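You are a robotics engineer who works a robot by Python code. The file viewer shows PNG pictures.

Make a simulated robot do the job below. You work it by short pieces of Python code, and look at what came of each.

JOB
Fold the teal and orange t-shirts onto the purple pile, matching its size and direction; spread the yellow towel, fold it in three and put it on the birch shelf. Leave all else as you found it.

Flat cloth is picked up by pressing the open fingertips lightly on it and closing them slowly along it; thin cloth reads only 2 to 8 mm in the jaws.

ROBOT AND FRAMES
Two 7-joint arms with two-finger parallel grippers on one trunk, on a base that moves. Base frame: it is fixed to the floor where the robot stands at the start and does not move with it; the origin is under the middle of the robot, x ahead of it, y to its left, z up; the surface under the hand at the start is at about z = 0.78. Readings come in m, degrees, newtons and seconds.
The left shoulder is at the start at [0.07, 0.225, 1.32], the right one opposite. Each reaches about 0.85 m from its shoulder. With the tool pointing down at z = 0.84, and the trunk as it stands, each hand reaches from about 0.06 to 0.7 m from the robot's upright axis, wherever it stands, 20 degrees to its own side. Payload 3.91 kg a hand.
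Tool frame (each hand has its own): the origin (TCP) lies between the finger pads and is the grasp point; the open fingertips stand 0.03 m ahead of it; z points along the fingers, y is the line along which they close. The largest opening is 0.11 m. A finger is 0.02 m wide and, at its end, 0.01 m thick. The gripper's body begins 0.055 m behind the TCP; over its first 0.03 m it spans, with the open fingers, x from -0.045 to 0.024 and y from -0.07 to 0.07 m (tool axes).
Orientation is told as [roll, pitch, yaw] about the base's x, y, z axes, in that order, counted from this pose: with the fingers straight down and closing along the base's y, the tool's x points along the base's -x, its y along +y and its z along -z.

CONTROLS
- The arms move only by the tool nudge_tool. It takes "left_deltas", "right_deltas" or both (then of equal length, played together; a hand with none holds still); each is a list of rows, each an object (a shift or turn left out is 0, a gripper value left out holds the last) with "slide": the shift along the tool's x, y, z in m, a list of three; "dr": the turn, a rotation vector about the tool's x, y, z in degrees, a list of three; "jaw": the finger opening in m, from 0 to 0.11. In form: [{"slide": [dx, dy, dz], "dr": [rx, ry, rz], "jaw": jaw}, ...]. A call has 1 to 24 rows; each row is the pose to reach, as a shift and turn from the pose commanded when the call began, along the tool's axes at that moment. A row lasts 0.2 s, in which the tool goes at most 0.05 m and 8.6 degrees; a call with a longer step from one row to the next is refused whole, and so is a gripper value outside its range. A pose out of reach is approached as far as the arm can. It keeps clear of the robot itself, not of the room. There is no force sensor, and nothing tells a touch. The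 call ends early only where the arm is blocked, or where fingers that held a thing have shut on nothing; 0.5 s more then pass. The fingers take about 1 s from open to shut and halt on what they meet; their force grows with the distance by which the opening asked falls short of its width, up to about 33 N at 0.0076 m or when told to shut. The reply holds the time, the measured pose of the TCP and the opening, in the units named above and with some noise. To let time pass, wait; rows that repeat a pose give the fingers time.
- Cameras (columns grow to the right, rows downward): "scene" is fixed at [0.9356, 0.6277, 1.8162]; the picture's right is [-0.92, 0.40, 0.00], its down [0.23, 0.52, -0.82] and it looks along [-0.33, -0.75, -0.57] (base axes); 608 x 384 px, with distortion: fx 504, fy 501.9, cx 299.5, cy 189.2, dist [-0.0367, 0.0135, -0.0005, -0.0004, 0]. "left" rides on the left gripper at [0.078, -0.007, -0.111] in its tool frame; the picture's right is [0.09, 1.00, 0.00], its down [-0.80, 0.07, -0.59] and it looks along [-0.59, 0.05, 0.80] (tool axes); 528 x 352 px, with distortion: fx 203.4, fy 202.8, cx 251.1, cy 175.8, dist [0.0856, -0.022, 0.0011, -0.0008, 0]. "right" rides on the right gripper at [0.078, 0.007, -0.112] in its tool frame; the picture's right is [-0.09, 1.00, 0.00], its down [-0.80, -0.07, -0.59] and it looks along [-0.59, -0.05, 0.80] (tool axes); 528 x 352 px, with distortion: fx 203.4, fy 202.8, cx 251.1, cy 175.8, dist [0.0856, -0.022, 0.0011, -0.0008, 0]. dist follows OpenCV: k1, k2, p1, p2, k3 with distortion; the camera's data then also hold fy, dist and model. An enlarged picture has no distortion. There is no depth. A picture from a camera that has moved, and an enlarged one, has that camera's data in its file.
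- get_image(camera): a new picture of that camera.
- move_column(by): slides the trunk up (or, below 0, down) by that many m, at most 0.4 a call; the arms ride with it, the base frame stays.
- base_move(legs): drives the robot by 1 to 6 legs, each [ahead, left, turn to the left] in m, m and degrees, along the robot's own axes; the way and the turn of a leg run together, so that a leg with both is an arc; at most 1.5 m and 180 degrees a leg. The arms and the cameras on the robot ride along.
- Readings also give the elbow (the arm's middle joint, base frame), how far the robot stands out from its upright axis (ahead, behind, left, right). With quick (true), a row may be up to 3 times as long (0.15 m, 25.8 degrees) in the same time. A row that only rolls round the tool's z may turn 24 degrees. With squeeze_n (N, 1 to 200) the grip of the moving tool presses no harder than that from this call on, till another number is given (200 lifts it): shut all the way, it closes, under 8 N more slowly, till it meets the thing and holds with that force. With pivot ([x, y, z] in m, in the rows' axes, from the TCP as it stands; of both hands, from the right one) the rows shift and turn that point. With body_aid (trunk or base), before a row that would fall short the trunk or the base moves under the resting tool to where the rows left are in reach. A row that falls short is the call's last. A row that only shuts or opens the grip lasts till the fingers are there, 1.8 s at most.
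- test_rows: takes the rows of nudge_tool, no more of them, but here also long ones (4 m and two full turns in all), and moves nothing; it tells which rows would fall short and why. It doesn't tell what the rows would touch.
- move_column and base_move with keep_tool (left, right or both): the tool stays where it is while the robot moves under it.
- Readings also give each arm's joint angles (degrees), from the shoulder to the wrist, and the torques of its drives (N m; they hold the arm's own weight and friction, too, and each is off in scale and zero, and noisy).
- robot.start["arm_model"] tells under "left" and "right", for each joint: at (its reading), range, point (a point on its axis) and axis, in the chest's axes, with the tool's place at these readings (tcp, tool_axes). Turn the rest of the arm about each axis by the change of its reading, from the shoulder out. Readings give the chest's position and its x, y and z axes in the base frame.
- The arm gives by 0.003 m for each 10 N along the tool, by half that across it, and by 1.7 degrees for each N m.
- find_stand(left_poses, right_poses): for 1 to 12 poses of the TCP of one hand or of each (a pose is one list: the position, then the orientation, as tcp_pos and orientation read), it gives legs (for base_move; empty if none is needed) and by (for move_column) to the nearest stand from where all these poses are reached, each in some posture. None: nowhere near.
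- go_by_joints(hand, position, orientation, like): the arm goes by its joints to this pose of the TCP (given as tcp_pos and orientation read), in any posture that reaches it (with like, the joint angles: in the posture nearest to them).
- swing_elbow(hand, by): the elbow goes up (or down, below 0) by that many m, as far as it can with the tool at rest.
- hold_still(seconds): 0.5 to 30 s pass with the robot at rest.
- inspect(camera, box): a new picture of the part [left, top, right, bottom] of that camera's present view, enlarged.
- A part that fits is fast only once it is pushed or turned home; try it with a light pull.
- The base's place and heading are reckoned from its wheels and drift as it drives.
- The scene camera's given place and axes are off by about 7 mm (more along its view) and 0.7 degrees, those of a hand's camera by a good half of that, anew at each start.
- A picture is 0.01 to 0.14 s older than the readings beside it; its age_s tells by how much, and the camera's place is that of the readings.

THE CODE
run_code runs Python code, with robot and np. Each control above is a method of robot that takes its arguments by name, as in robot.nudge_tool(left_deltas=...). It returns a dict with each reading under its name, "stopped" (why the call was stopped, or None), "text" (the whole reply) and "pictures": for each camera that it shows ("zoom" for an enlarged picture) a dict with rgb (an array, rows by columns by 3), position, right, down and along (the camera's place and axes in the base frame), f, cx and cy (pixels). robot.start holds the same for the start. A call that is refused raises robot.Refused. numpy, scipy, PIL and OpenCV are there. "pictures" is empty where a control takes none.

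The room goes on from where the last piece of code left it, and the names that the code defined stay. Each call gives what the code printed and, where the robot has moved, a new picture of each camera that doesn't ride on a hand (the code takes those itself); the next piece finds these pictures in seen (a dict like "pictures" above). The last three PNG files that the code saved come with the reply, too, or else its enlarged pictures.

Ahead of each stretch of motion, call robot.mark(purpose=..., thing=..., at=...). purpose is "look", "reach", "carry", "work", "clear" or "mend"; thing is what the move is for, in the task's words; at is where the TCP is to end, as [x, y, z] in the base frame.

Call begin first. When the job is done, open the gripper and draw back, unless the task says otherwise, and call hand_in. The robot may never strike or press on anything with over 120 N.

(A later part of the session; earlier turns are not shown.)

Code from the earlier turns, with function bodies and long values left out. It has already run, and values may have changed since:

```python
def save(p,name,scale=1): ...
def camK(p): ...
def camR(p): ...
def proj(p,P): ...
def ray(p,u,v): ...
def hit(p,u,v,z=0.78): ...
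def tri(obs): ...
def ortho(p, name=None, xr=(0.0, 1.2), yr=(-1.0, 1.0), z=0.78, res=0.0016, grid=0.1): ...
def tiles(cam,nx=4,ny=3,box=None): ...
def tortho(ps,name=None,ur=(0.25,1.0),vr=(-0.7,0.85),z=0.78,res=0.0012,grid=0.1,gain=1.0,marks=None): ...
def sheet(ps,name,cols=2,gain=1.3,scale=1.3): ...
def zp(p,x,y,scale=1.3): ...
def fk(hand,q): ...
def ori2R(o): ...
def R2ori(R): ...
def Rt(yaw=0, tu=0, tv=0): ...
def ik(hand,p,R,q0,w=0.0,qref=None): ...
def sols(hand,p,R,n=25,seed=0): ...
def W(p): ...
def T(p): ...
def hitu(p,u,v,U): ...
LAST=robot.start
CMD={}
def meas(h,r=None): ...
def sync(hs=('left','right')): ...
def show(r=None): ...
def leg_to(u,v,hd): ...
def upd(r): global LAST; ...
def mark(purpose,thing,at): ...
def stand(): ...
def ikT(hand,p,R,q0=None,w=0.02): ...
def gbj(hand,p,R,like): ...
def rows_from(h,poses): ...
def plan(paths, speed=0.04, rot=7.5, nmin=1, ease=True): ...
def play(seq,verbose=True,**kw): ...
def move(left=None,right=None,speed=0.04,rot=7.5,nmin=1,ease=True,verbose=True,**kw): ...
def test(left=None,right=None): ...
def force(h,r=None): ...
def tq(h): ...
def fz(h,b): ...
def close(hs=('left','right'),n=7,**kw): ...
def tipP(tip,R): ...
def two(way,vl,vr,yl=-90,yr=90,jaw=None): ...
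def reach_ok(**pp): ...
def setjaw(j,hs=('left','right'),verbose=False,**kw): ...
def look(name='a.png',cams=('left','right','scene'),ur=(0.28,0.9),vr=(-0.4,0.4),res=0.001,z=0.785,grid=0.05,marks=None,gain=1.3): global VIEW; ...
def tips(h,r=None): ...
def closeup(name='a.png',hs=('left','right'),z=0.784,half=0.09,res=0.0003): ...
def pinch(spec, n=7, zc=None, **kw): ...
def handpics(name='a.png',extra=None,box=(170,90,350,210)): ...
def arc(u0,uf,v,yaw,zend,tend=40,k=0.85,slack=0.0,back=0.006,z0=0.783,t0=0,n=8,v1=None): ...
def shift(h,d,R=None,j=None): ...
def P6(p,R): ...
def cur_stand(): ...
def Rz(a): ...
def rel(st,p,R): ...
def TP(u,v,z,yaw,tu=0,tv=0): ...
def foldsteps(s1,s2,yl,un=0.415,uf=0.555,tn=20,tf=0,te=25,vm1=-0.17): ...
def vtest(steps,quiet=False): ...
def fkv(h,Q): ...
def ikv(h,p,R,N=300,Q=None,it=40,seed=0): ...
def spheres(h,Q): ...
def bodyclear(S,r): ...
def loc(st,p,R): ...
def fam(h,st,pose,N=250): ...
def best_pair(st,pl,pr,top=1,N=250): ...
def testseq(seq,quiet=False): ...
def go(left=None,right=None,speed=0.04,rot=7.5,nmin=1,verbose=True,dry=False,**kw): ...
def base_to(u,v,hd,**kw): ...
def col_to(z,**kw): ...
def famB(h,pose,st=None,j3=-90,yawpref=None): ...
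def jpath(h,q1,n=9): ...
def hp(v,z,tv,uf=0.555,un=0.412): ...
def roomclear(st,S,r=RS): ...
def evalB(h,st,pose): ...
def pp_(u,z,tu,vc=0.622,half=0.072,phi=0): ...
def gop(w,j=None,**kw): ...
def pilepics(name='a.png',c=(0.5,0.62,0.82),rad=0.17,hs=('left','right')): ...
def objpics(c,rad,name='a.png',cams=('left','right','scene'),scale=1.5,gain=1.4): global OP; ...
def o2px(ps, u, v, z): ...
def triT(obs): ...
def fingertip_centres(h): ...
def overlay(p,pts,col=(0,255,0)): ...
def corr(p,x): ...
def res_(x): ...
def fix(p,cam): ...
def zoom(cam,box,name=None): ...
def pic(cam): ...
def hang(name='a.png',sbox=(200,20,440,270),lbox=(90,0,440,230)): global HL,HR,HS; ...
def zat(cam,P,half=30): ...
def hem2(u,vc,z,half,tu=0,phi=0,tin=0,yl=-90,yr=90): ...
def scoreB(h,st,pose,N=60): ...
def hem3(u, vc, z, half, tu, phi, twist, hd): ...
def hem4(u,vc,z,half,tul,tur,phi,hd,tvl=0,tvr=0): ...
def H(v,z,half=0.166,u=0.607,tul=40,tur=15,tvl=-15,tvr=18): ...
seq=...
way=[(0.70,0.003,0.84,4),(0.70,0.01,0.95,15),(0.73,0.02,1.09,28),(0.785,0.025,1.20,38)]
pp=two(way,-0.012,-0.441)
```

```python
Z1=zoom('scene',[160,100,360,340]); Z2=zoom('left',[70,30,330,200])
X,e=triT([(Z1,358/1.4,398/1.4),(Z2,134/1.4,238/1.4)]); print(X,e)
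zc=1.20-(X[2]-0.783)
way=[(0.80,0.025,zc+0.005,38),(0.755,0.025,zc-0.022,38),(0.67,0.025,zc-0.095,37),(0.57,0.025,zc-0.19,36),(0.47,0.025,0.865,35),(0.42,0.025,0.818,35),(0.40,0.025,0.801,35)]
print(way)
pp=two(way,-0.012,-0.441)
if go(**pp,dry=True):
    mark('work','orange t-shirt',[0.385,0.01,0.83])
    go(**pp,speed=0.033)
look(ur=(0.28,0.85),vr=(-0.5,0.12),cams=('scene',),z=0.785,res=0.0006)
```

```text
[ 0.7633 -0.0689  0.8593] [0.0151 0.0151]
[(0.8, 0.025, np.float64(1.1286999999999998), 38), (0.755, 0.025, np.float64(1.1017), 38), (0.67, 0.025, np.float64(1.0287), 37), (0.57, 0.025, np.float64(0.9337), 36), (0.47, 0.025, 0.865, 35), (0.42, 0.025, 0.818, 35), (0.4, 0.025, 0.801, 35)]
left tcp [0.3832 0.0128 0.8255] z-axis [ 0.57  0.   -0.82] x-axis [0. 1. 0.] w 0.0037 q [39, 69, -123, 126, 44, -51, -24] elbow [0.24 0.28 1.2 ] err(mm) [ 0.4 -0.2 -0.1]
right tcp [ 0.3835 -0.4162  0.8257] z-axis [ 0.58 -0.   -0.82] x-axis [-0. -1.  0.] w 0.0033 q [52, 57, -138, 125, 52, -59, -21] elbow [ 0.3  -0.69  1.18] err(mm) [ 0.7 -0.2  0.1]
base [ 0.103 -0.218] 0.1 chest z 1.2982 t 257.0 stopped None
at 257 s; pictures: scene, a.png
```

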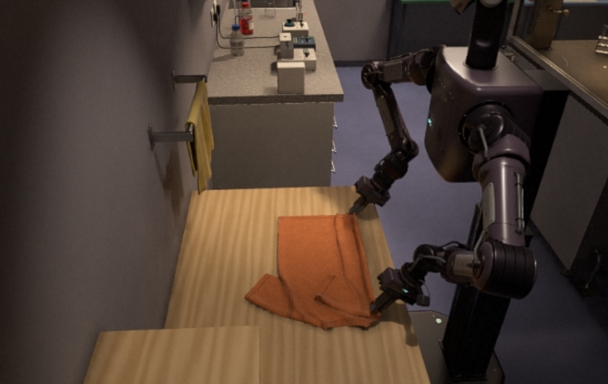

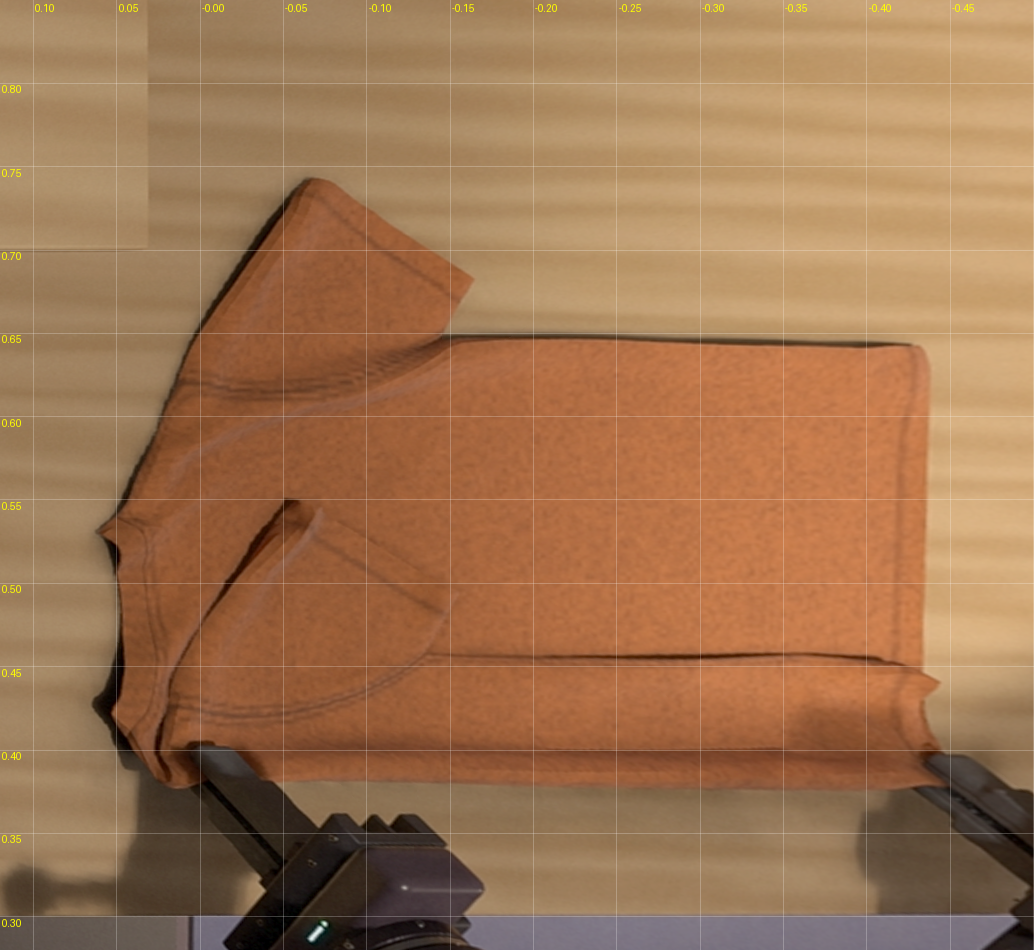

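```python
mark('clear','orange t-shirt',[0.37,0.01,0.87])
go(left=[shift('left',[-0.003,0,-0.001],None,0.025)],right=[shift('right',[-0.003,0,-0.001],None,0.025)],nmin=3,verbose=False)
a=two([(0.378,0.025,0.83,33)],-0.012,-0.441,jaw=0.025)
mark('reach','orange t-shirt',[0.733,-0.068,0.81])
L_=a['left']+[TP(0.45,0.0,0.875,-90,20)+(0.038,),TP(0.69,-0.06,0.85,-90,2)+(0.038,),TP(0.732,-0.068,0.80,-90,-2)+(0.038,)]
R_=a['right']+[TP(0.44,-0.417,0.875,90,20)+(0.036,),TP(0.615,-0.418,0.85,90,2)+(0.036,),TP(0.636,-0.418,0.80,90,-2)+(0.036,)]
go(left=L_,right=R_)
closeup(half=0.07,res=0.00022)
look('b.png',ur=(0.28,0.85),vr=(-0.5,0.12),cams=('scene',),z=0.785,res=0.0008)
```

```text
left tcp [ 0.7341 -0.0709  0.8294] z-axis [-0.03 -0.   -1.  ] x-axis [-0.01  1.   -0.  ] w 0.0385 q [73, -7, -145, 14, -53, 43, 44] elbow [ 0.45 -0.04  1.2 ] err(mm) [ 1.1 -2.9 -0.6]
right tcp [ 0.6371 -0.4186  0.8294] z-axis [-0.03  0.   -1.  ] x-axis [ 0. -1. -0.] w 0.0359 q [68, 29, -93, 64, -71, -10, 33] elbow [ 0.42 -0.57  1.2 ] err(mm) [ 0.1 -0.6 -0.6]
base [ 0.103 -0.218] 0.1 chest z 1.2983 t 263.1 stopped None
at 263 s; pictures: scene, a.png, b.png
```

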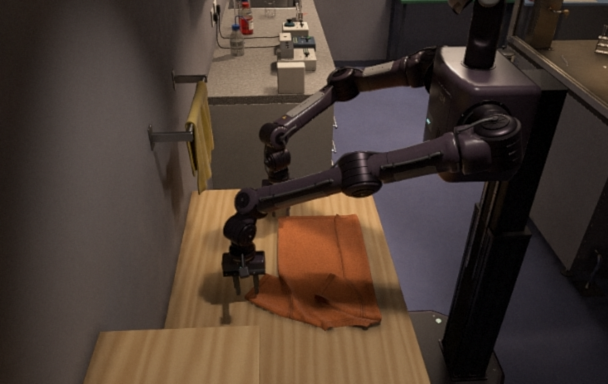

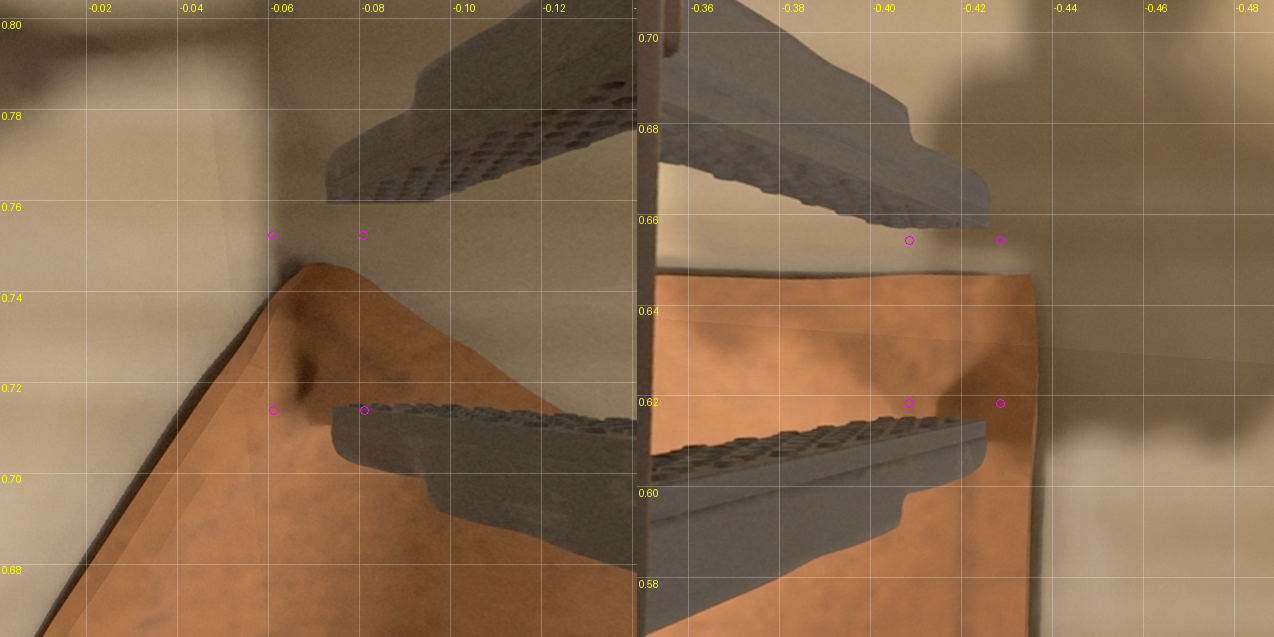

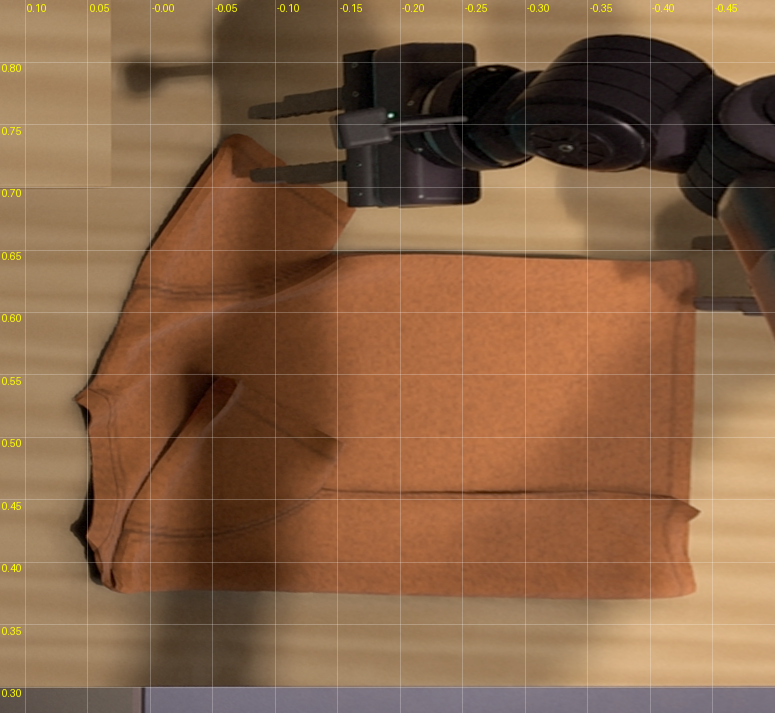

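```python
L_=[TP(0.733,-0.067,0.7785,-90,-2)]; R_=[TP(0.639,-0.419,0.7785,90,-2)]
if not go(left=L_,right=R_,dry=True):
    col_to(1.275,keep_tool='both')
go(left=L_,right=R_,speed=0.008)
pinch({'left':[-1,0,0],'right':[-1,0,0]})
ul=meas('left')[0][0]; ur_=meas('right')[0][0]
assert LAST['left_width']>0.001 and LAST['right_width']>0.001
pp=dict(left=arc(ul-0.002,0.572,-0.067,-90,0.806,slack=0.004,back=0.008,t0=-2,tend=38),right=arc(ur_-0.001,0.568,-0.419,90,0.799,back=0.004,t0=-2,k=0.95,tend=36))
mark('work','orange t-shirt',pp['left'][-1][0])
go(**pp,speed=0.028)
look('b.png',ur=(0.28,0.75),vr=(-0.5,0.12),cams=('scene',),z=0.79,res=0.0006)
```

```text
TEST(1 rows): left hand would fall short: row 1 (row 1: joint 3 at its end (1 is at the shoulder); short by 0.022 m and 0.0 degrees; another posture of the arm reaches the last pose; with body_aid the robot looks for a place from which the rows are in reach)
TEST(4 rows): left hand would fall short: row 2, 3, 4 (row 2: joint 3 at its end (1 is at the shoulder); short by 0.008 m and 0.0 degrees; another posture of the arm reaches the last pose; with body_aid the robot looks for a place from which the rows are in reach)
Traceback (most recent call last):
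  File "code82", line 5, in <module>
    go(left=L_,right=R_,speed=0.008)
    ~~^^^^^^^^^^^^^^^^^^^^^^^^^^^^^^
  File "code29", line 13, in go
    raise RuntimeError('not reachable; nothing moved')
RuntimeError: not reachable; nothing moved
at 264 s; pictures: scene
```

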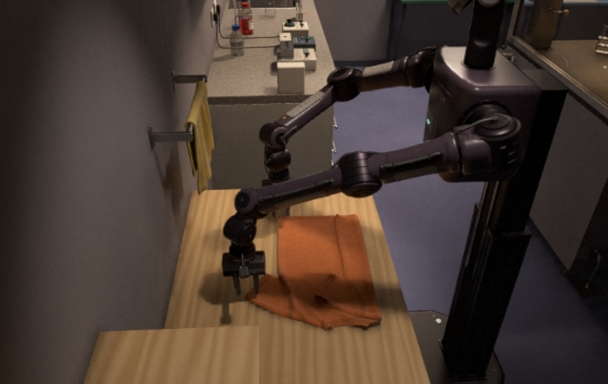

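```python
show(); print(LAST['text'][-300:])
col_to(1.245,keep_tool='both'); show(); print(LAST['text'][-300:])
print(go(left=L_,right=R_,dry=True))
```

```text
left tcp [ 0.7341 -0.0708  0.8294] z-axis [-0.03 -0.   -1.  ] x-axis [-0.01  1.   -0.  ] w 0.0385 q [73, -7, -145, 14, -53, 43, 44] elbow [ 0.45 -0.04  1.2 ] err(mm) [0. 0. 0.]
right tcp [ 0.637  -0.4188  0.8293] z-axis [-0.03  0.   -1.  ] x-axis [ 0. -1. -0.] w 0.0359 q [68, 29, -93, 64, -71, -10, 33] elbow [ 0.42 -0.57  1.2 ] err(mm) [0. 0. 0.]
base [ 0.103 -0.218] 0.1 chest z 1.2983 t 263.6 stopped None
1]
right_elbow: [0.191, -0.685, 1.198]
trunk travel left (down, up): [-0.794, 0.146]
robot x, y, heading: [0.0191, -0.2403, -20.6]
stands out: [0.69, 0.26, 0.28, 0.42]
chest position: [0.0226, -0.2427, 1.2983]
chest axes: [[0.9346, -0.3556, -0.0053], [0.3556, 0.9346, 0.0008], [0.0047, -0.0026, 1.0]]
left tcp [ 0.734  -0.0707  0.8307] z-axis [-0.03 -0.   -1.  ] x-axis [-0.01  1.   -0.  ] w 0.0385 q [82, 1, -125, 28, -66, 27, 35] elbow [ 0.47 -0.01  1.19] err(mm) [0. 0. 0.]
right tcp [ 0.6378 -0.4184  0.8303] z-axis [-0.04  0.   -1.  ] x-axis [ 0. -1. -0.] w 0.0359 q [73, 32, -90, 70, -78, -9, 37] elbow [ 0.42 -0.59  1.17] err(mm) [0. 0. 0.]
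base [ 0.103 -0.218] 0.1 chest z 1.2447 t 265.1 stopped None
0.04]
right_elbow: [0.187, -0.698, 1.167]
trunk travel left (down, up): [-0.74, 0.2]
robot x, y, heading: [0.0191, -0.2403, -20.6]
stands out: [0.69, 0.26, 0.29, 0.44]
chest position: [0.0224, -0.2425, 1.2447]
chest axes: [[0.9346, -0.3556, -0.0054], [0.3556, 0.9346, 0.0007], [0.0048, -0.0026, 1.0]]
True
at 265 s; pictures: scene
```

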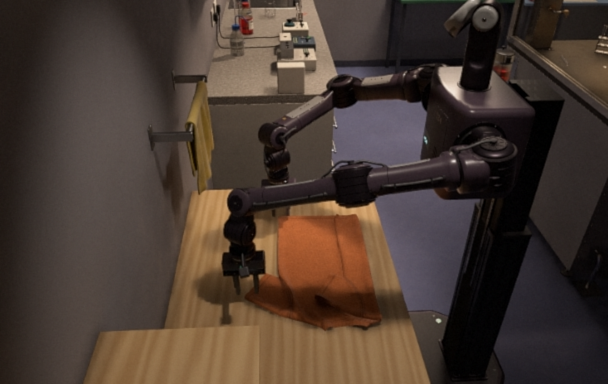

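```python
L_=[TP(0.735,-0.069,0.7785,-90,-2)]; R_=[TP(0.640,-0.419,0.7785,90,-2)]
go(left=L_,right=R_,speed=0.008)
pinch({'left':[-1,0,0],'right':[-1,0,0]})
ul=meas('left')[0][0]; ur_=meas('right')[0][0]
assert LAST['left_width']>0.001 and LAST['right_width']>0.001
pp=dict(left=arc(ul-0.002,0.572,-0.069,-90,0.806,slack=0.004,back=0.008,t0=-2,tend=38),right=arc(ur_-0.001,0.568,-0.419,90,0.799,back=0.004,t0=-2,k=0.95,tend=36))
mark('work','orange t-shirt',pp['left'][-1][0])
go(**pp,speed=0.028)
look('b.png',ur=(0.28,0.75),vr=(-0.5,0.12),cams=('scene',),z=0.79,res=0.0006)
```

```text
left tcp [ 0.7357 -0.0694  0.811 ] z-axis [-0.03 -0.   -1.  ] x-axis [ 0.  1. -0.] w 0.0381 q [78, -4, -133, 18, -62, 35, 36] elbow [ 0.46 -0.03  1.17] err(mm) [-0.3 -0.4  2.5]
right tcp [ 0.6403 -0.4189  0.8116] z-axis [-0.03 -0.01 -1.  ] x-axis [-0.   -1.    0.01] w 0.0359 q [74, 30, -95, 67, -74, -7, 36] elbow [ 0.43 -0.58  1.17] err(mm) [-0.7  0.1  3.1]
base [ 0.103 -0.218] 0.1 chest z 1.245 t 266.2 stopped None
left tcp [ 0.7199 -0.0689  0.8114] z-axis [-0.03 -0.   -1.  ] x-axis [ 0.01  1.   -0.  ] w 0.0022 q [81, 4, -121, 34, -65, 21, 36] elbow [0.47 0.01 1.19] err(mm) [0.4 0.1 3. ]
right tcp [ 0.6275 -0.4183  0.812 ] z-axis [-0.03 -0.   -1.  ] x-axis [ 0. -1.  0.] w 0.0026 q [73, 33, -95, 72, -74, -8, 38] elbow [ 0.42 -0.59  1.17] err(mm) [1.9 0.7 3.6]
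base [ 0.103 -0.218] 0.1 chest z 1.2447 t 268.8 stopped None
left tcp [ 0.4088 -0.0673  0.8302] z-axis [ 0.61 -0.   -0.79] x-axis [ 0.  1. -0.] w 0.0022 q [85, 30, -141, 133, -48, -75, 91] elbow [0.44 0.14 1.21] err(mm) [-2.8  1.7  0.6]
right tcp [ 0.496  -0.4188  0.8232] z-axis [ 0.59 -0.01 -0.81] x-axis [-0.   -1.    0.01] w 0.0026 q [63, 65, -114, 125, -10, -58, 18] elbow [ 0.29 -0.71  1.17] err(mm) [ 0.1  0.2 -0.1]
base [ 0.103 -0.218] 0.1 chest z 1.2451 t 272.7 stopped None
at 273 s; pictures: scene, b.png
```

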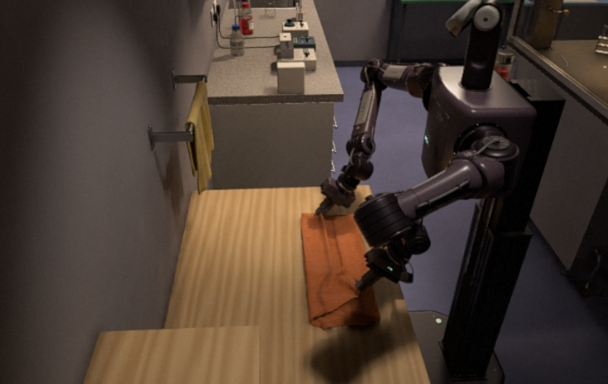

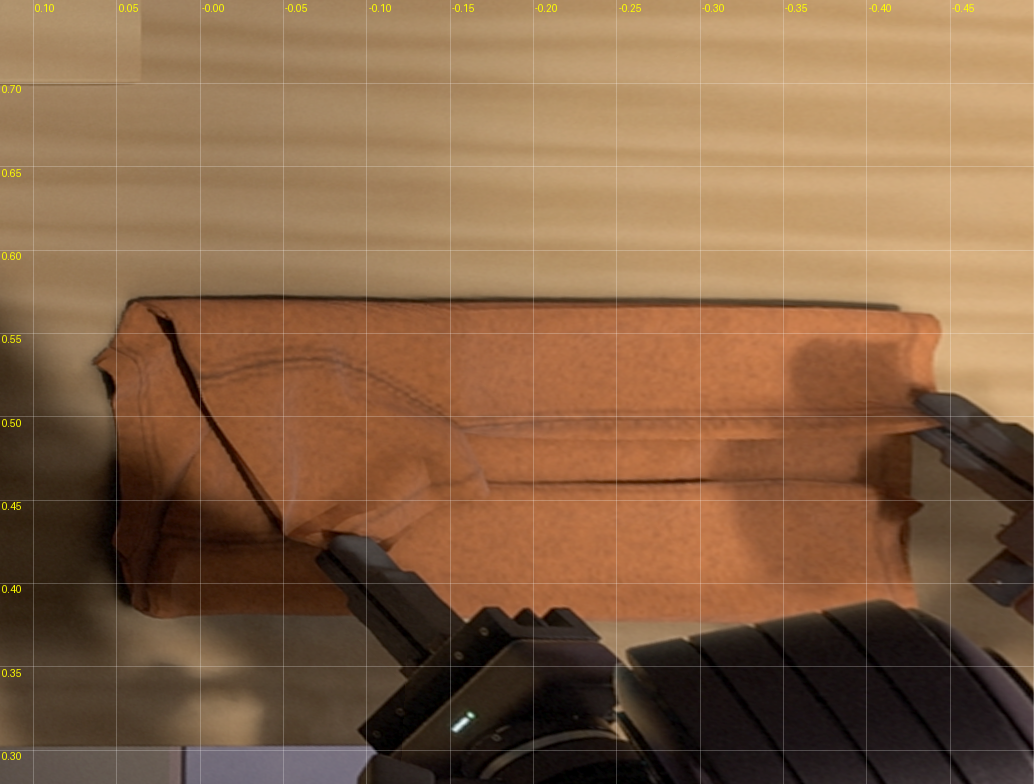

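```python
mark('clear','orange t-shirt',[0.45,-0.07,0.9])
go(left=[shift('left',[0,0,0.002],None,0.02)],right=[shift('right',[0,0,0.004],None,0.02)],nmin=3,verbose=False)
L_=[TP(0.415,-0.069,0.835,-90,30)+(0.022,),TP(0.47,-0.07,0.87,-100,8)+(0.04,)]
R_=[TP(0.497,-0.419,0.83,90,30)+(0.022,),TP(0.52,-0.39,0.87,75,8)+(0.04,)]
go(left=L_,right=R_)
mark('reach','orange t-shirt',[0.545,-0.425,0.815])
col_to(1.28); base_to(0.11,-0.09,-45); show()
def hp(v,z,tv,uf=0.543,un=0.403): return TP(uf,v,z,-179,-3,tv),TP(un,v,z,0,10,tv)
L_=[TP(0.52,-0.36,0.86,-165,0,2),hp(-0.424,0.805,5)[0]]
R_=[TP(0.38,-0.43,0.86,10,10,3),hp(-0.424,0.807,5)[1]]
go(left=L_,right=R_)
closeup(half=0.06,res=0.0002)
```

```text
left tcp [ 0.4622 -0.067   0.8996] z-axis [ 0.14 -0.   -0.99] x-axis [0.18 0.98 0.02] w 0.0403 q [90, 46, -108, 127, -73, -19, 69] elbow [0.39 0.21 1.24] err(mm) [-3.6  3.  -0.1]
right tcp [ 0.5151 -0.3892  0.899 ] z-axis [ 0.14  0.   -0.99] x-axis [-0.26 -0.97 -0.04] w 0.0403 q [80, 48, -95, 117, -78, -19, 82] elbow [ 0.38 -0.66  1.21] err(mm) [-0.7  0.8 -0.7]
base [ 0.103 -0.218] 0.1 chest z 1.2453 t 276.4 stopped None
left tcp [ 0.4706 -0.2346  0.934 ] z-axis [ 0.1  -0.1  -0.99] x-axis [0.82 0.57 0.02] w 0.0403 q [90, 46, -109, 128, -73, -19, 69] elbow [0.62 0.01 1.27] err(mm) [0. 0. 0.]
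right tcp [ 0.2809 -0.4995  0.9342] z-axis [ 0.1  -0.1  -0.99] x-axis [-0.86 -0.51 -0.03] w 0.0403 q [81, 48, -96, 117, -78, -19, 82] elbow [-0.   -0.59  1.24] err(mm) [0. 0. 0.]
base [ 0.109 -0.087] -44.9 chest z 1.2795 t 280.2 stopped None
left tcp [ 0.5441 -0.4275  0.8347] z-axis [-0.06  0.09 -0.99] x-axis [ 1.    0.02 -0.05] w 0.0403 q [81, 3, -117, 49, -68, 14, 6] elbow [ 0.52 -0.19  1.22] err(mm) [-0.4 -0.9 -0.1]
right tcp [ 0.3978 -0.4267  0.8367] z-axis [ 0.17  0.09 -0.98] x-axis [-0.98  0.02 -0.17] w 0.0403 q [70, 26, -99, 92, -61, -16, 106] elbow [ 0.1  -0.56  1.18] err(mm) [ 0.  -0.2  0.3]
base [ 0.109 -0.087] -44.9 chest z 1.2798 t 282.6 stopped None
at 283 s; pictures: scene, a.png
```

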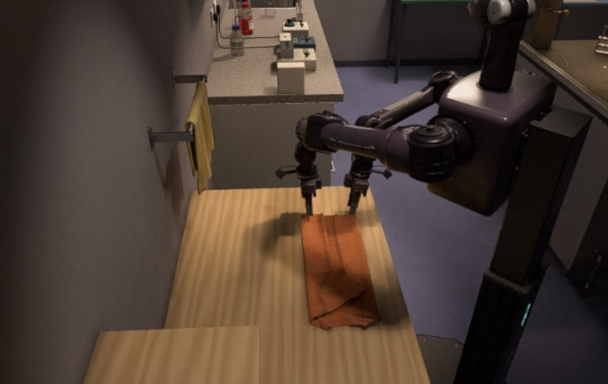

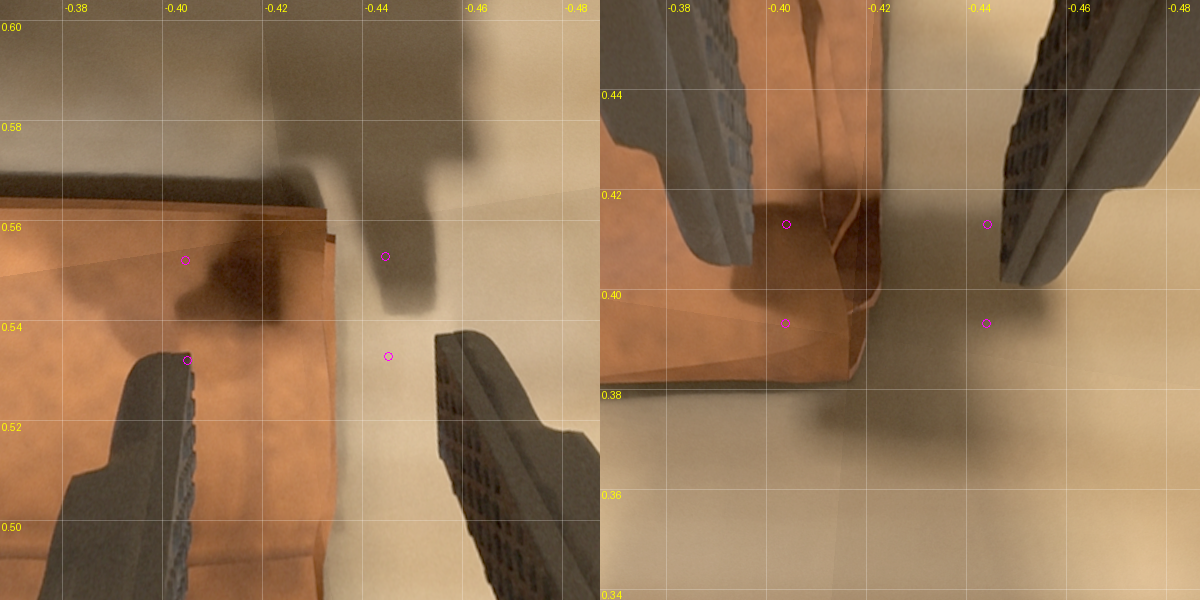

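```python
go(left=[TP(0.539,-0.422,0.779,-179,-3,5)],right=[TP(0.406,-0.414,0.780,0,10,5)],speed=0.01)
pinch({'left':[0,1,0],'right':[0,1,0]})
handpics()
look('b.png',ur=(0.28,0.70),vr=(-0.5,0.12),cams=('scene',),z=0.787,res=0.0007)
```

```text
left tcp [ 0.5405 -0.425   0.8123] z-axis [-0.05  0.09 -1.  ] x-axis [ 1.    0.02 -0.05] w 0.0403 q [78, 1, -118, 46, -66, 13, 6] elbow [ 0.51 -0.19  1.21] err(mm) [-0.1 -0.4  3.5]
right tcp [ 0.4002 -0.4182  0.8136] z-axis [ 0.17  0.08 -0.98] x-axis [-0.98  0.02 -0.17] w 0.0407 q [68, 24, -100, 88, -58, -18, 104] elbow [ 0.11 -0.55  1.17] err(mm) [-0.6 -1.7  4.2]
base [ 0.109 -0.087] -44.9 chest z 1.2803 t 283.7 stopped None
left tcp [ 0.5398 -0.4091  0.8129] z-axis [-0.05  0.08 -1.  ] x-axis [ 1.    0.02 -0.05] w 0.0041 q [79, 6, -117, 54, -65, 10, 8] elbow [ 0.53 -0.17  1.21] err(mm) [-0.8 -2.   4.2]
right tcp [ 0.4021 -0.4011  0.814 ] z-axis [ 0.17  0.09 -0.98] x-axis [-0.98  0.02 -0.17] w 0.0063 q [67, 23, -99, 89, -59, -19, 106] elbow [ 0.11 -0.55  1.16] err(mm) [ 1.3 -2.   4.7]
base [ 0.109 -0.087] -44.9 chest z 1.2799 t 286.3 stopped None
at 286 s; pictures: scene, a.png, b.png
```

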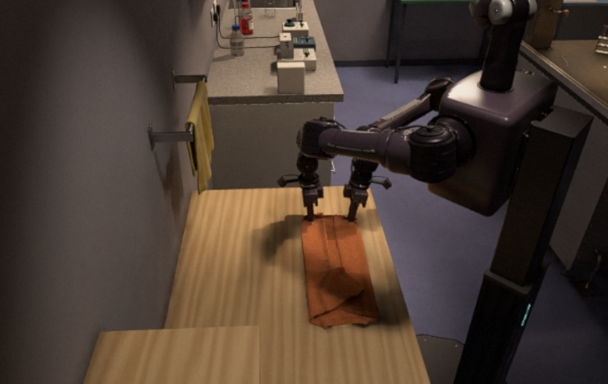

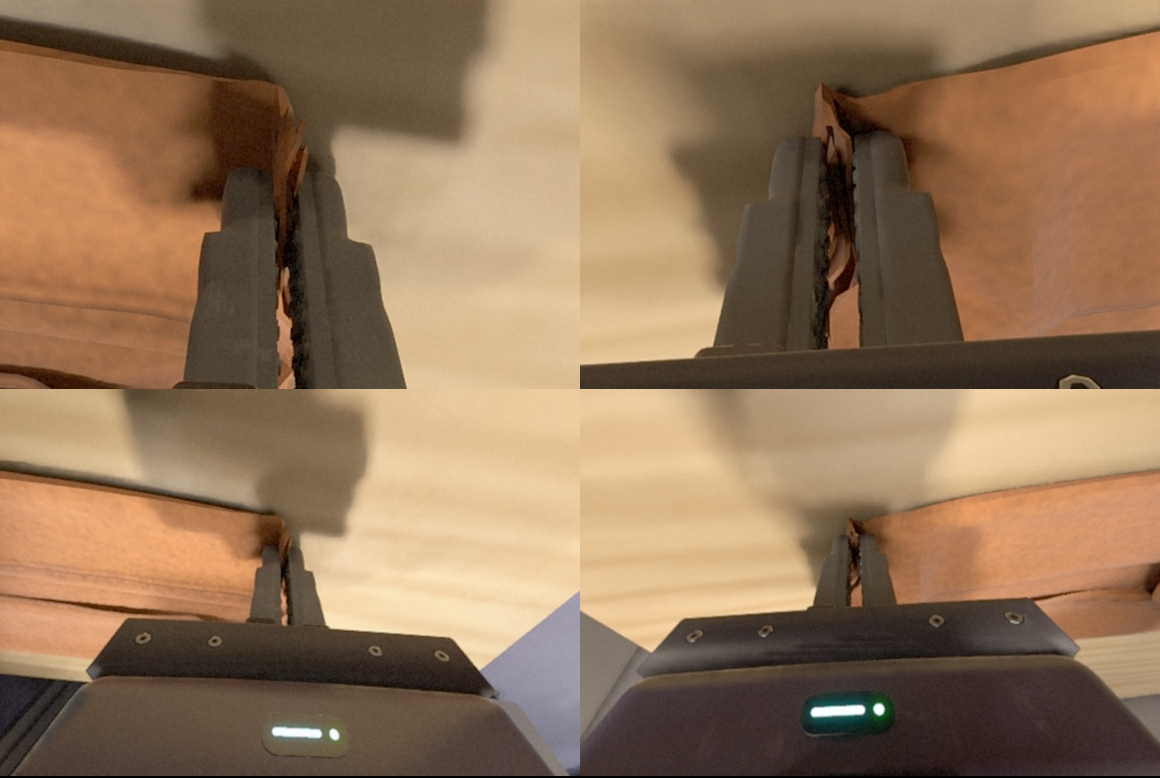

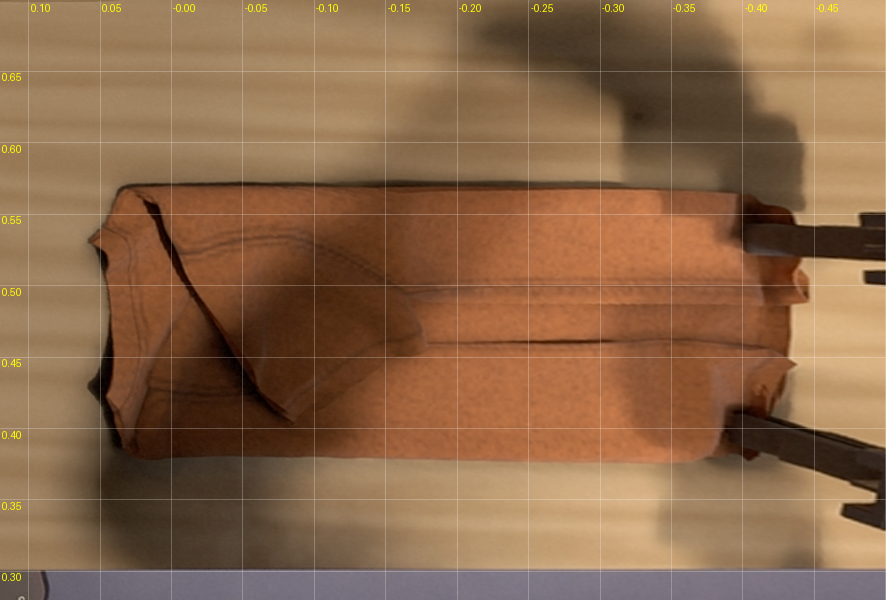

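```python
mark('work','orange t-shirt',[0.54,0.015,0.835])
def hp(v,z,tv,uf=0.540,un=0.405,sk=0.004): return TP(uf,v-sk,z,-179,-3,tv),TP(un,v+sk,z,0,10,tv)
gop([hp(-0.39,0.84,0),hp(-0.365,0.895,-8),hp(-0.335,0.932,-15)],speed=0.035,verbose=False)
s=cur_stand(); base_to(s[0],s[1]+0.30,s[2]); show()
look(ur=(0.28,0.70),vr=(-0.30,0.20),cams=('left','right'),z=0.79,res=0.0007)
```

```text
left tcp [ 0.537  -0.0134  0.9617] z-axis [-0.05 -0.26 -0.96] x-axis [ 1.    0.   -0.06] w 0.0041 q [95, 45, -108, 107, -60, -2, 16] elbow [0.61 0.32 1.29] err(mm) [0. 0. 0.]
right tcp [ 0.3945 -0.0058  0.9604] z-axis [ 0.17 -0.26 -0.95] x-axis [-0.98 -0.05 -0.17] w 0.0033 q [96, 0, -107, 108, -80, -16, 152] elbow [ 0.22 -0.18  1.3 ] err(mm) [0. 0. 0.]
base [0.1  0.23] -44.6 chest z 1.2796 t 290.7 stopped None
at 292 s; pictures: scene, a.png
```

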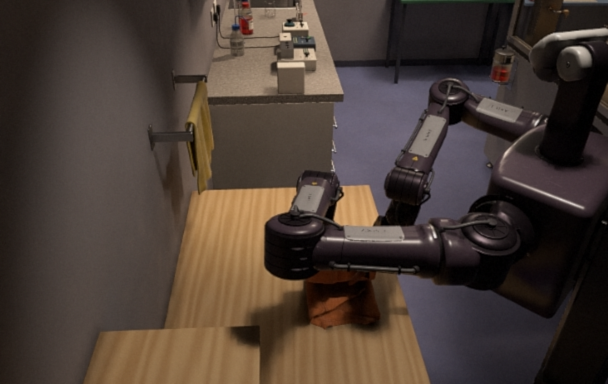

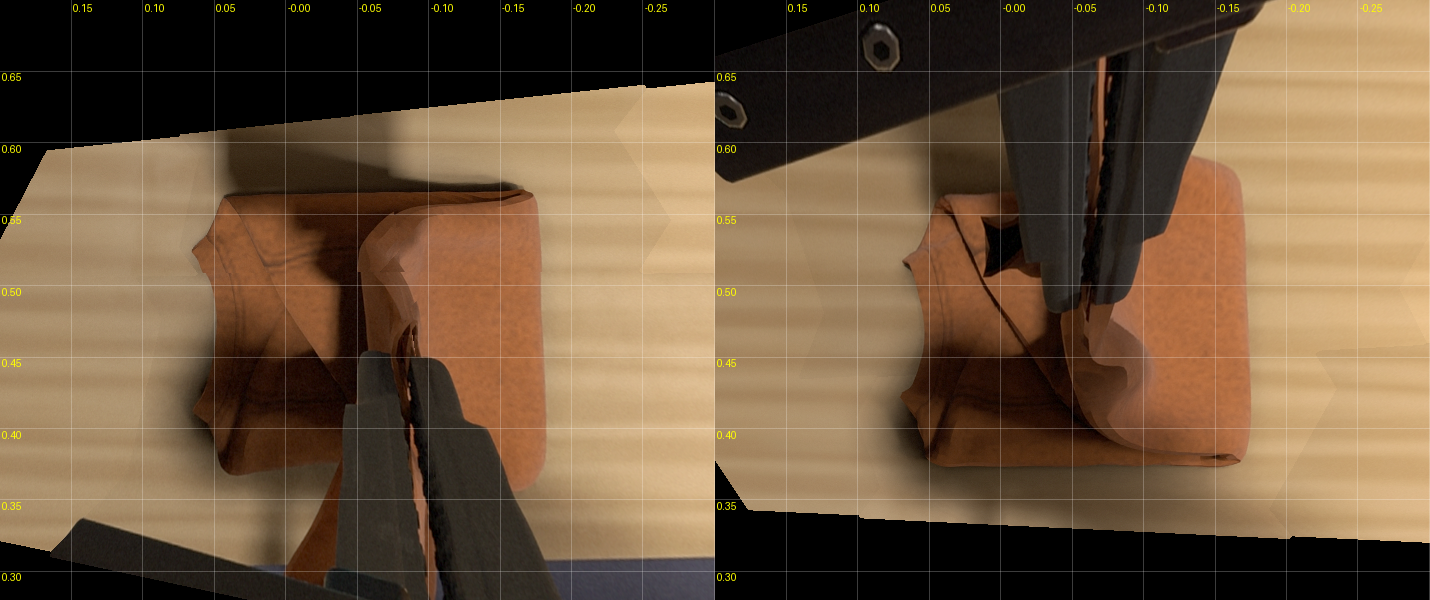

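```python
def hp(v,z,tv,uf=0.537,un=0.402,sk=0.0): return TP(uf,v-sk,z,-179,-3,tv),TP(un,v+sk,z,0,10,tv)
gop([hp(-0.005,0.87,-22,sk=0.002),hp(0.008,0.809,-28)],speed=0.03)
mark('clear','orange t-shirt',[0.537,-0.05,0.93])
go(left=[shift('left',[0,0.001,0.002],None,0.022)],right=[shift('right',[0,0.001,0.002],None,0.022)],nmin=3,verbose=False)
gop([hp(0.02,0.84,-26),hp(0.005,0.89,-15),hp(-0.07,0.90,-5)],j=[0.022,0.035,0.055])
look(ur=(0.28,0.70),vr=(-0.30,0.20),cams=('left','right'),z=0.795,res=0.0007)
```

```text
left tcp [0.5377 0.0197 0.8353] z-axis [-0.05 -0.47 -0.88] x-axis [ 1.   -0.01 -0.05] w 0.0037 q [77, 55, -117, 106, -26, -13, -5] elbow [0.6  0.38 1.23] err(mm) [-0.8 -2.3 -0.2]
right tcp [0.3965 0.0193 0.8348] z-axis [ 0.18 -0.46 -0.87] x-axis [-0.98 -0.08 -0.16] w 0.0033 q [80, -20, -124, 87, -80, -29, 157] elbow [ 0.27 -0.09  1.22] err(mm) [-0.3 -2.6 -0.3]
base [0.1  0.23] -44.5 chest z 1.2792 t 294.2 stopped None
left tcp [ 0.5378 -0.071   0.9291] z-axis [-0.05 -0.09 -0.99] x-axis [ 1.    0.01 -0.05] w 0.0548 q [92, 27, -109, 86, -66, 4, 16] elbow [0.59 0.23 1.28] err(mm) [-0.8 -3.6 -0.7]
right tcp [ 0.3953 -0.0719  0.9285] z-axis [ 0.17 -0.08 -0.98] x-axis [-0.98 -0.02 -0.17] w 0.0548 q [97, 14, -115, 107, -62, -10, 135] elbow [ 0.16 -0.23  1.31] err(mm) [-1.5 -4.5 -0.9]
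base [0.1  0.23] -44.5 chest z 1.2794 t 303.2 stopped None
at 303 s; pictures: scene, a.png
```

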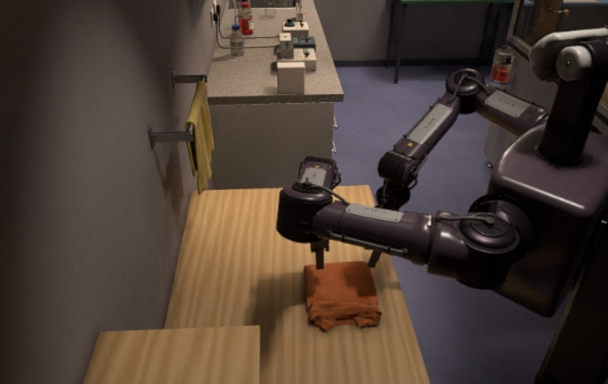

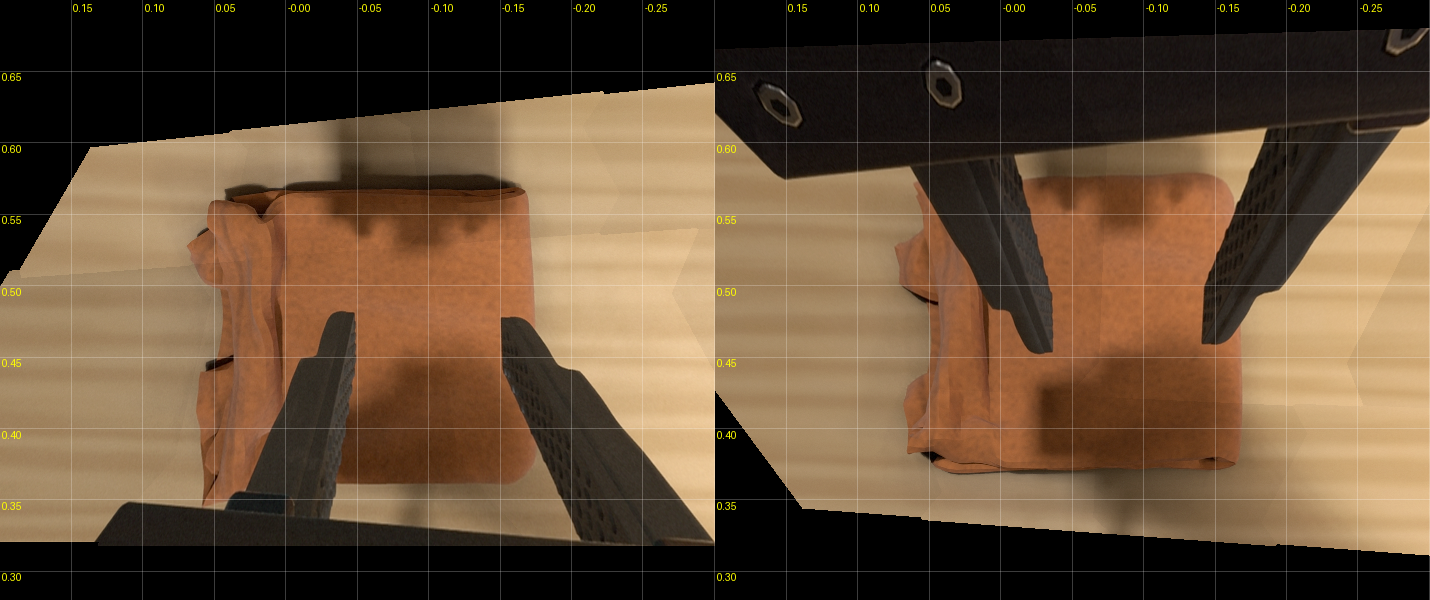

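```python
mark('reach','orange t-shirt',[0.538,-0.165,0.815])
s=cur_stand(); base_to(0.11,s[1]-0.095,s[2])
gop([hp(-0.162,0.82,9,0.539,0.402)],j=0.055)
closeup(half=0.08,z=0.793)
```

```text
left tcp [ 0.5417 -0.1676  0.8496] z-axis [-0.05  0.16 -0.99] x-axis [ 1.    0.03 -0.05] w 0.0548 q [84, 9, -115, 62, -72, 10, 11] elbow [0.55 0.05 1.24] err(mm) [ 1.2 -0.9  0. ]
right tcp [ 0.3978 -0.1674  0.8498] z-axis [ 0.18  0.15 -0.97] x-axis [-0.98  0.02 -0.17] w 0.0548 q [86, 21, -119, 99, -47, -6, 121] elbow [ 0.14 -0.34  1.25] err(mm) [ 1.  -0.8  0.6]
base [0.109 0.13 ] -44.7 chest z 1.2793 t 306.6 stopped None
at 307 s; pictures: scene, a.png
```

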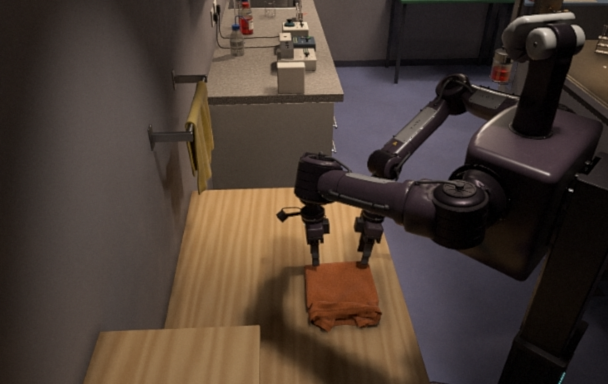

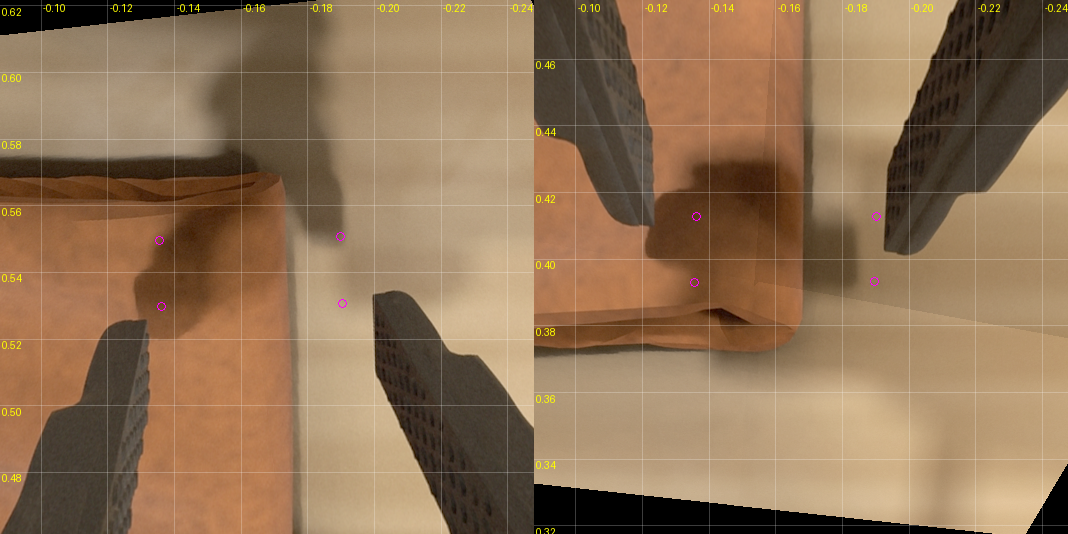

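```python
go(left=[TP(0.540,-0.163,0.782,-179,-3,9)],right=[TP(0.402,-0.162,0.783,0,10,9)],speed=0.012,verbose=False)
pinch({'left':[0,0.8,0.06],'right':[0,0.8,0.06]},n=8)
assert LAST['left_width']>0.004 and LAST['right_width']>0.004
mark('carry','orange t-shirt',[0.385,0.69,0.88])
gop([hp(-0.135,0.86,6,0.540,0.402),hp(-0.107,0.97,0,0.555,0.417),hp(-0.125,1.10,-8,0.585,0.447)],speed=0.032)
handpics(extra=[220,130,460,364])
```

```text
left tcp [ 0.5417 -0.1508  0.8165] z-axis [-0.05  0.16 -0.99] x-axis [ 1.    0.03 -0.05] w 0.0078 q [80, 11, -116, 62, -69, 8, 10] elbow [0.55 0.06 1.22] err(mm) [ 0.1 -3.1  3.4]
right tcp [ 0.3987 -0.1488  0.8168] z-axis [ 0.18  0.15 -0.97] x-axis [-0.98  0.03 -0.18] w 0.0078 q [82, 17, -121, 96, -44, -9, 121] elbow [ 0.16 -0.33  1.23] err(mm) [ 1.9 -2.1  3.1]
base [0.109 0.13 ] -44.7 chest z 1.2791 t 310.7 stopped None
left tcp [ 0.5867 -0.1195  1.1303] z-axis [-0.05 -0.14 -0.99] x-axis [ 1.    0.01 -0.06] w 0.0070 q [124, 38, -115, 99, -73, 26, 17] elbow [0.59 0.21 1.41] err(mm) [0.2 1.3 0.6]
right tcp [ 0.4421 -0.1193  1.1294] z-axis [ 0.17 -0.13 -0.98] x-axis [-0.99 -0.02 -0.17] w 0.0074 q [126, 5, -103, 106, -71, 19, 146] elbow [ 0.17 -0.26  1.45] err(mm) [0.3 1.6 0.1]
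base [0.109 0.13 ] -44.7 chest z 1.2799 t 314.4 stopped None
at 315 s; pictures: scene, a.png
```

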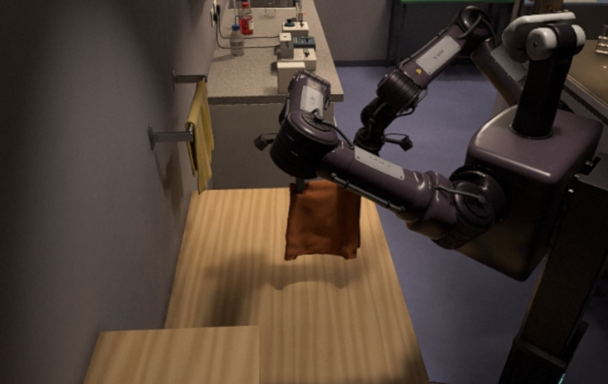

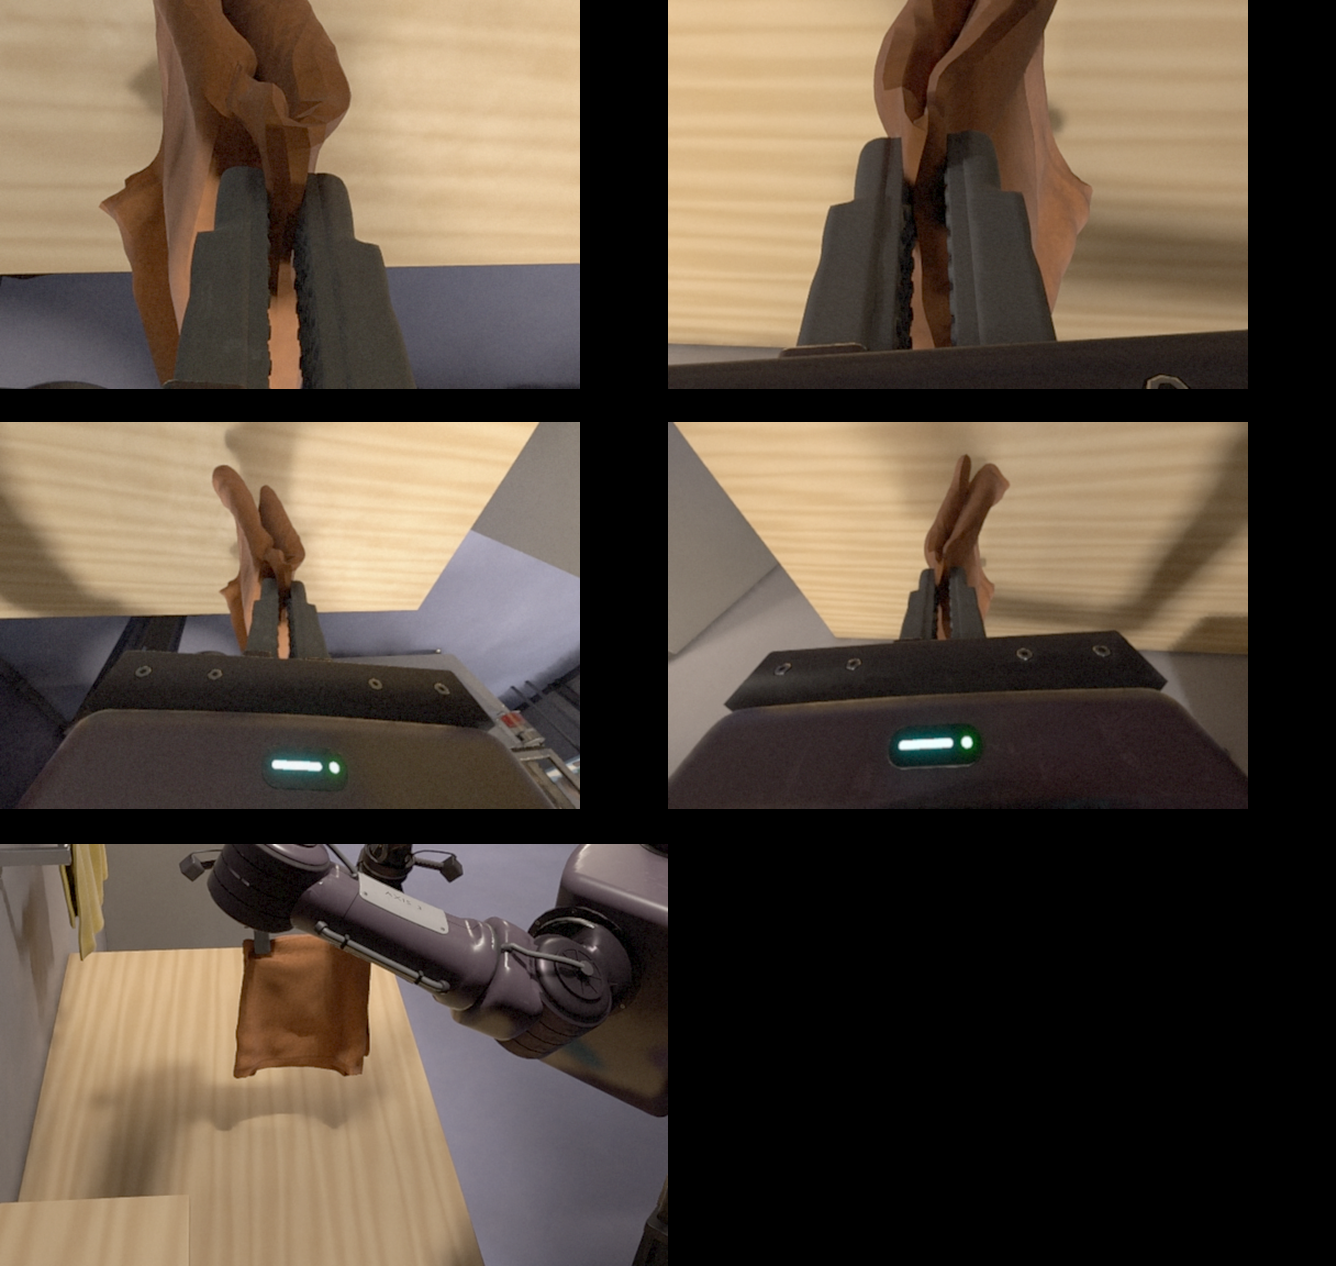

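```python
base_to(0.03,0.30,32); show()
look(ur=(0.25,0.80),vr=(0.40,0.85),cams=('left','right'),z=0.84,res=0.0007,gain=1.6)
```

```text
left tcp [0.3687 0.7173 1.13  ] z-axis [ 0.13 -0.08 -0.99] x-axis [ 0.2   0.98 -0.06] w 0.0067 q [124, 38, -115, 99, -73, 26, 17] elbow [0.04 0.79 1.41] err(mm) [0. 0. 0.]
right tcp [0.3393 0.5758 1.1298] z-axis [ 0.17  0.14 -0.98] x-axis [-0.18 -0.97 -0.17] w 0.0074 q [126, 5, -103, 106, -71, 19, 146] elbow [0.42 0.28 1.45] err(mm) [0. 0. 0.]
base [0.028 0.304] 33.6 chest z 1.2799 t 319.3 stopped None
at 321 s; pictures: scene, a.png
```

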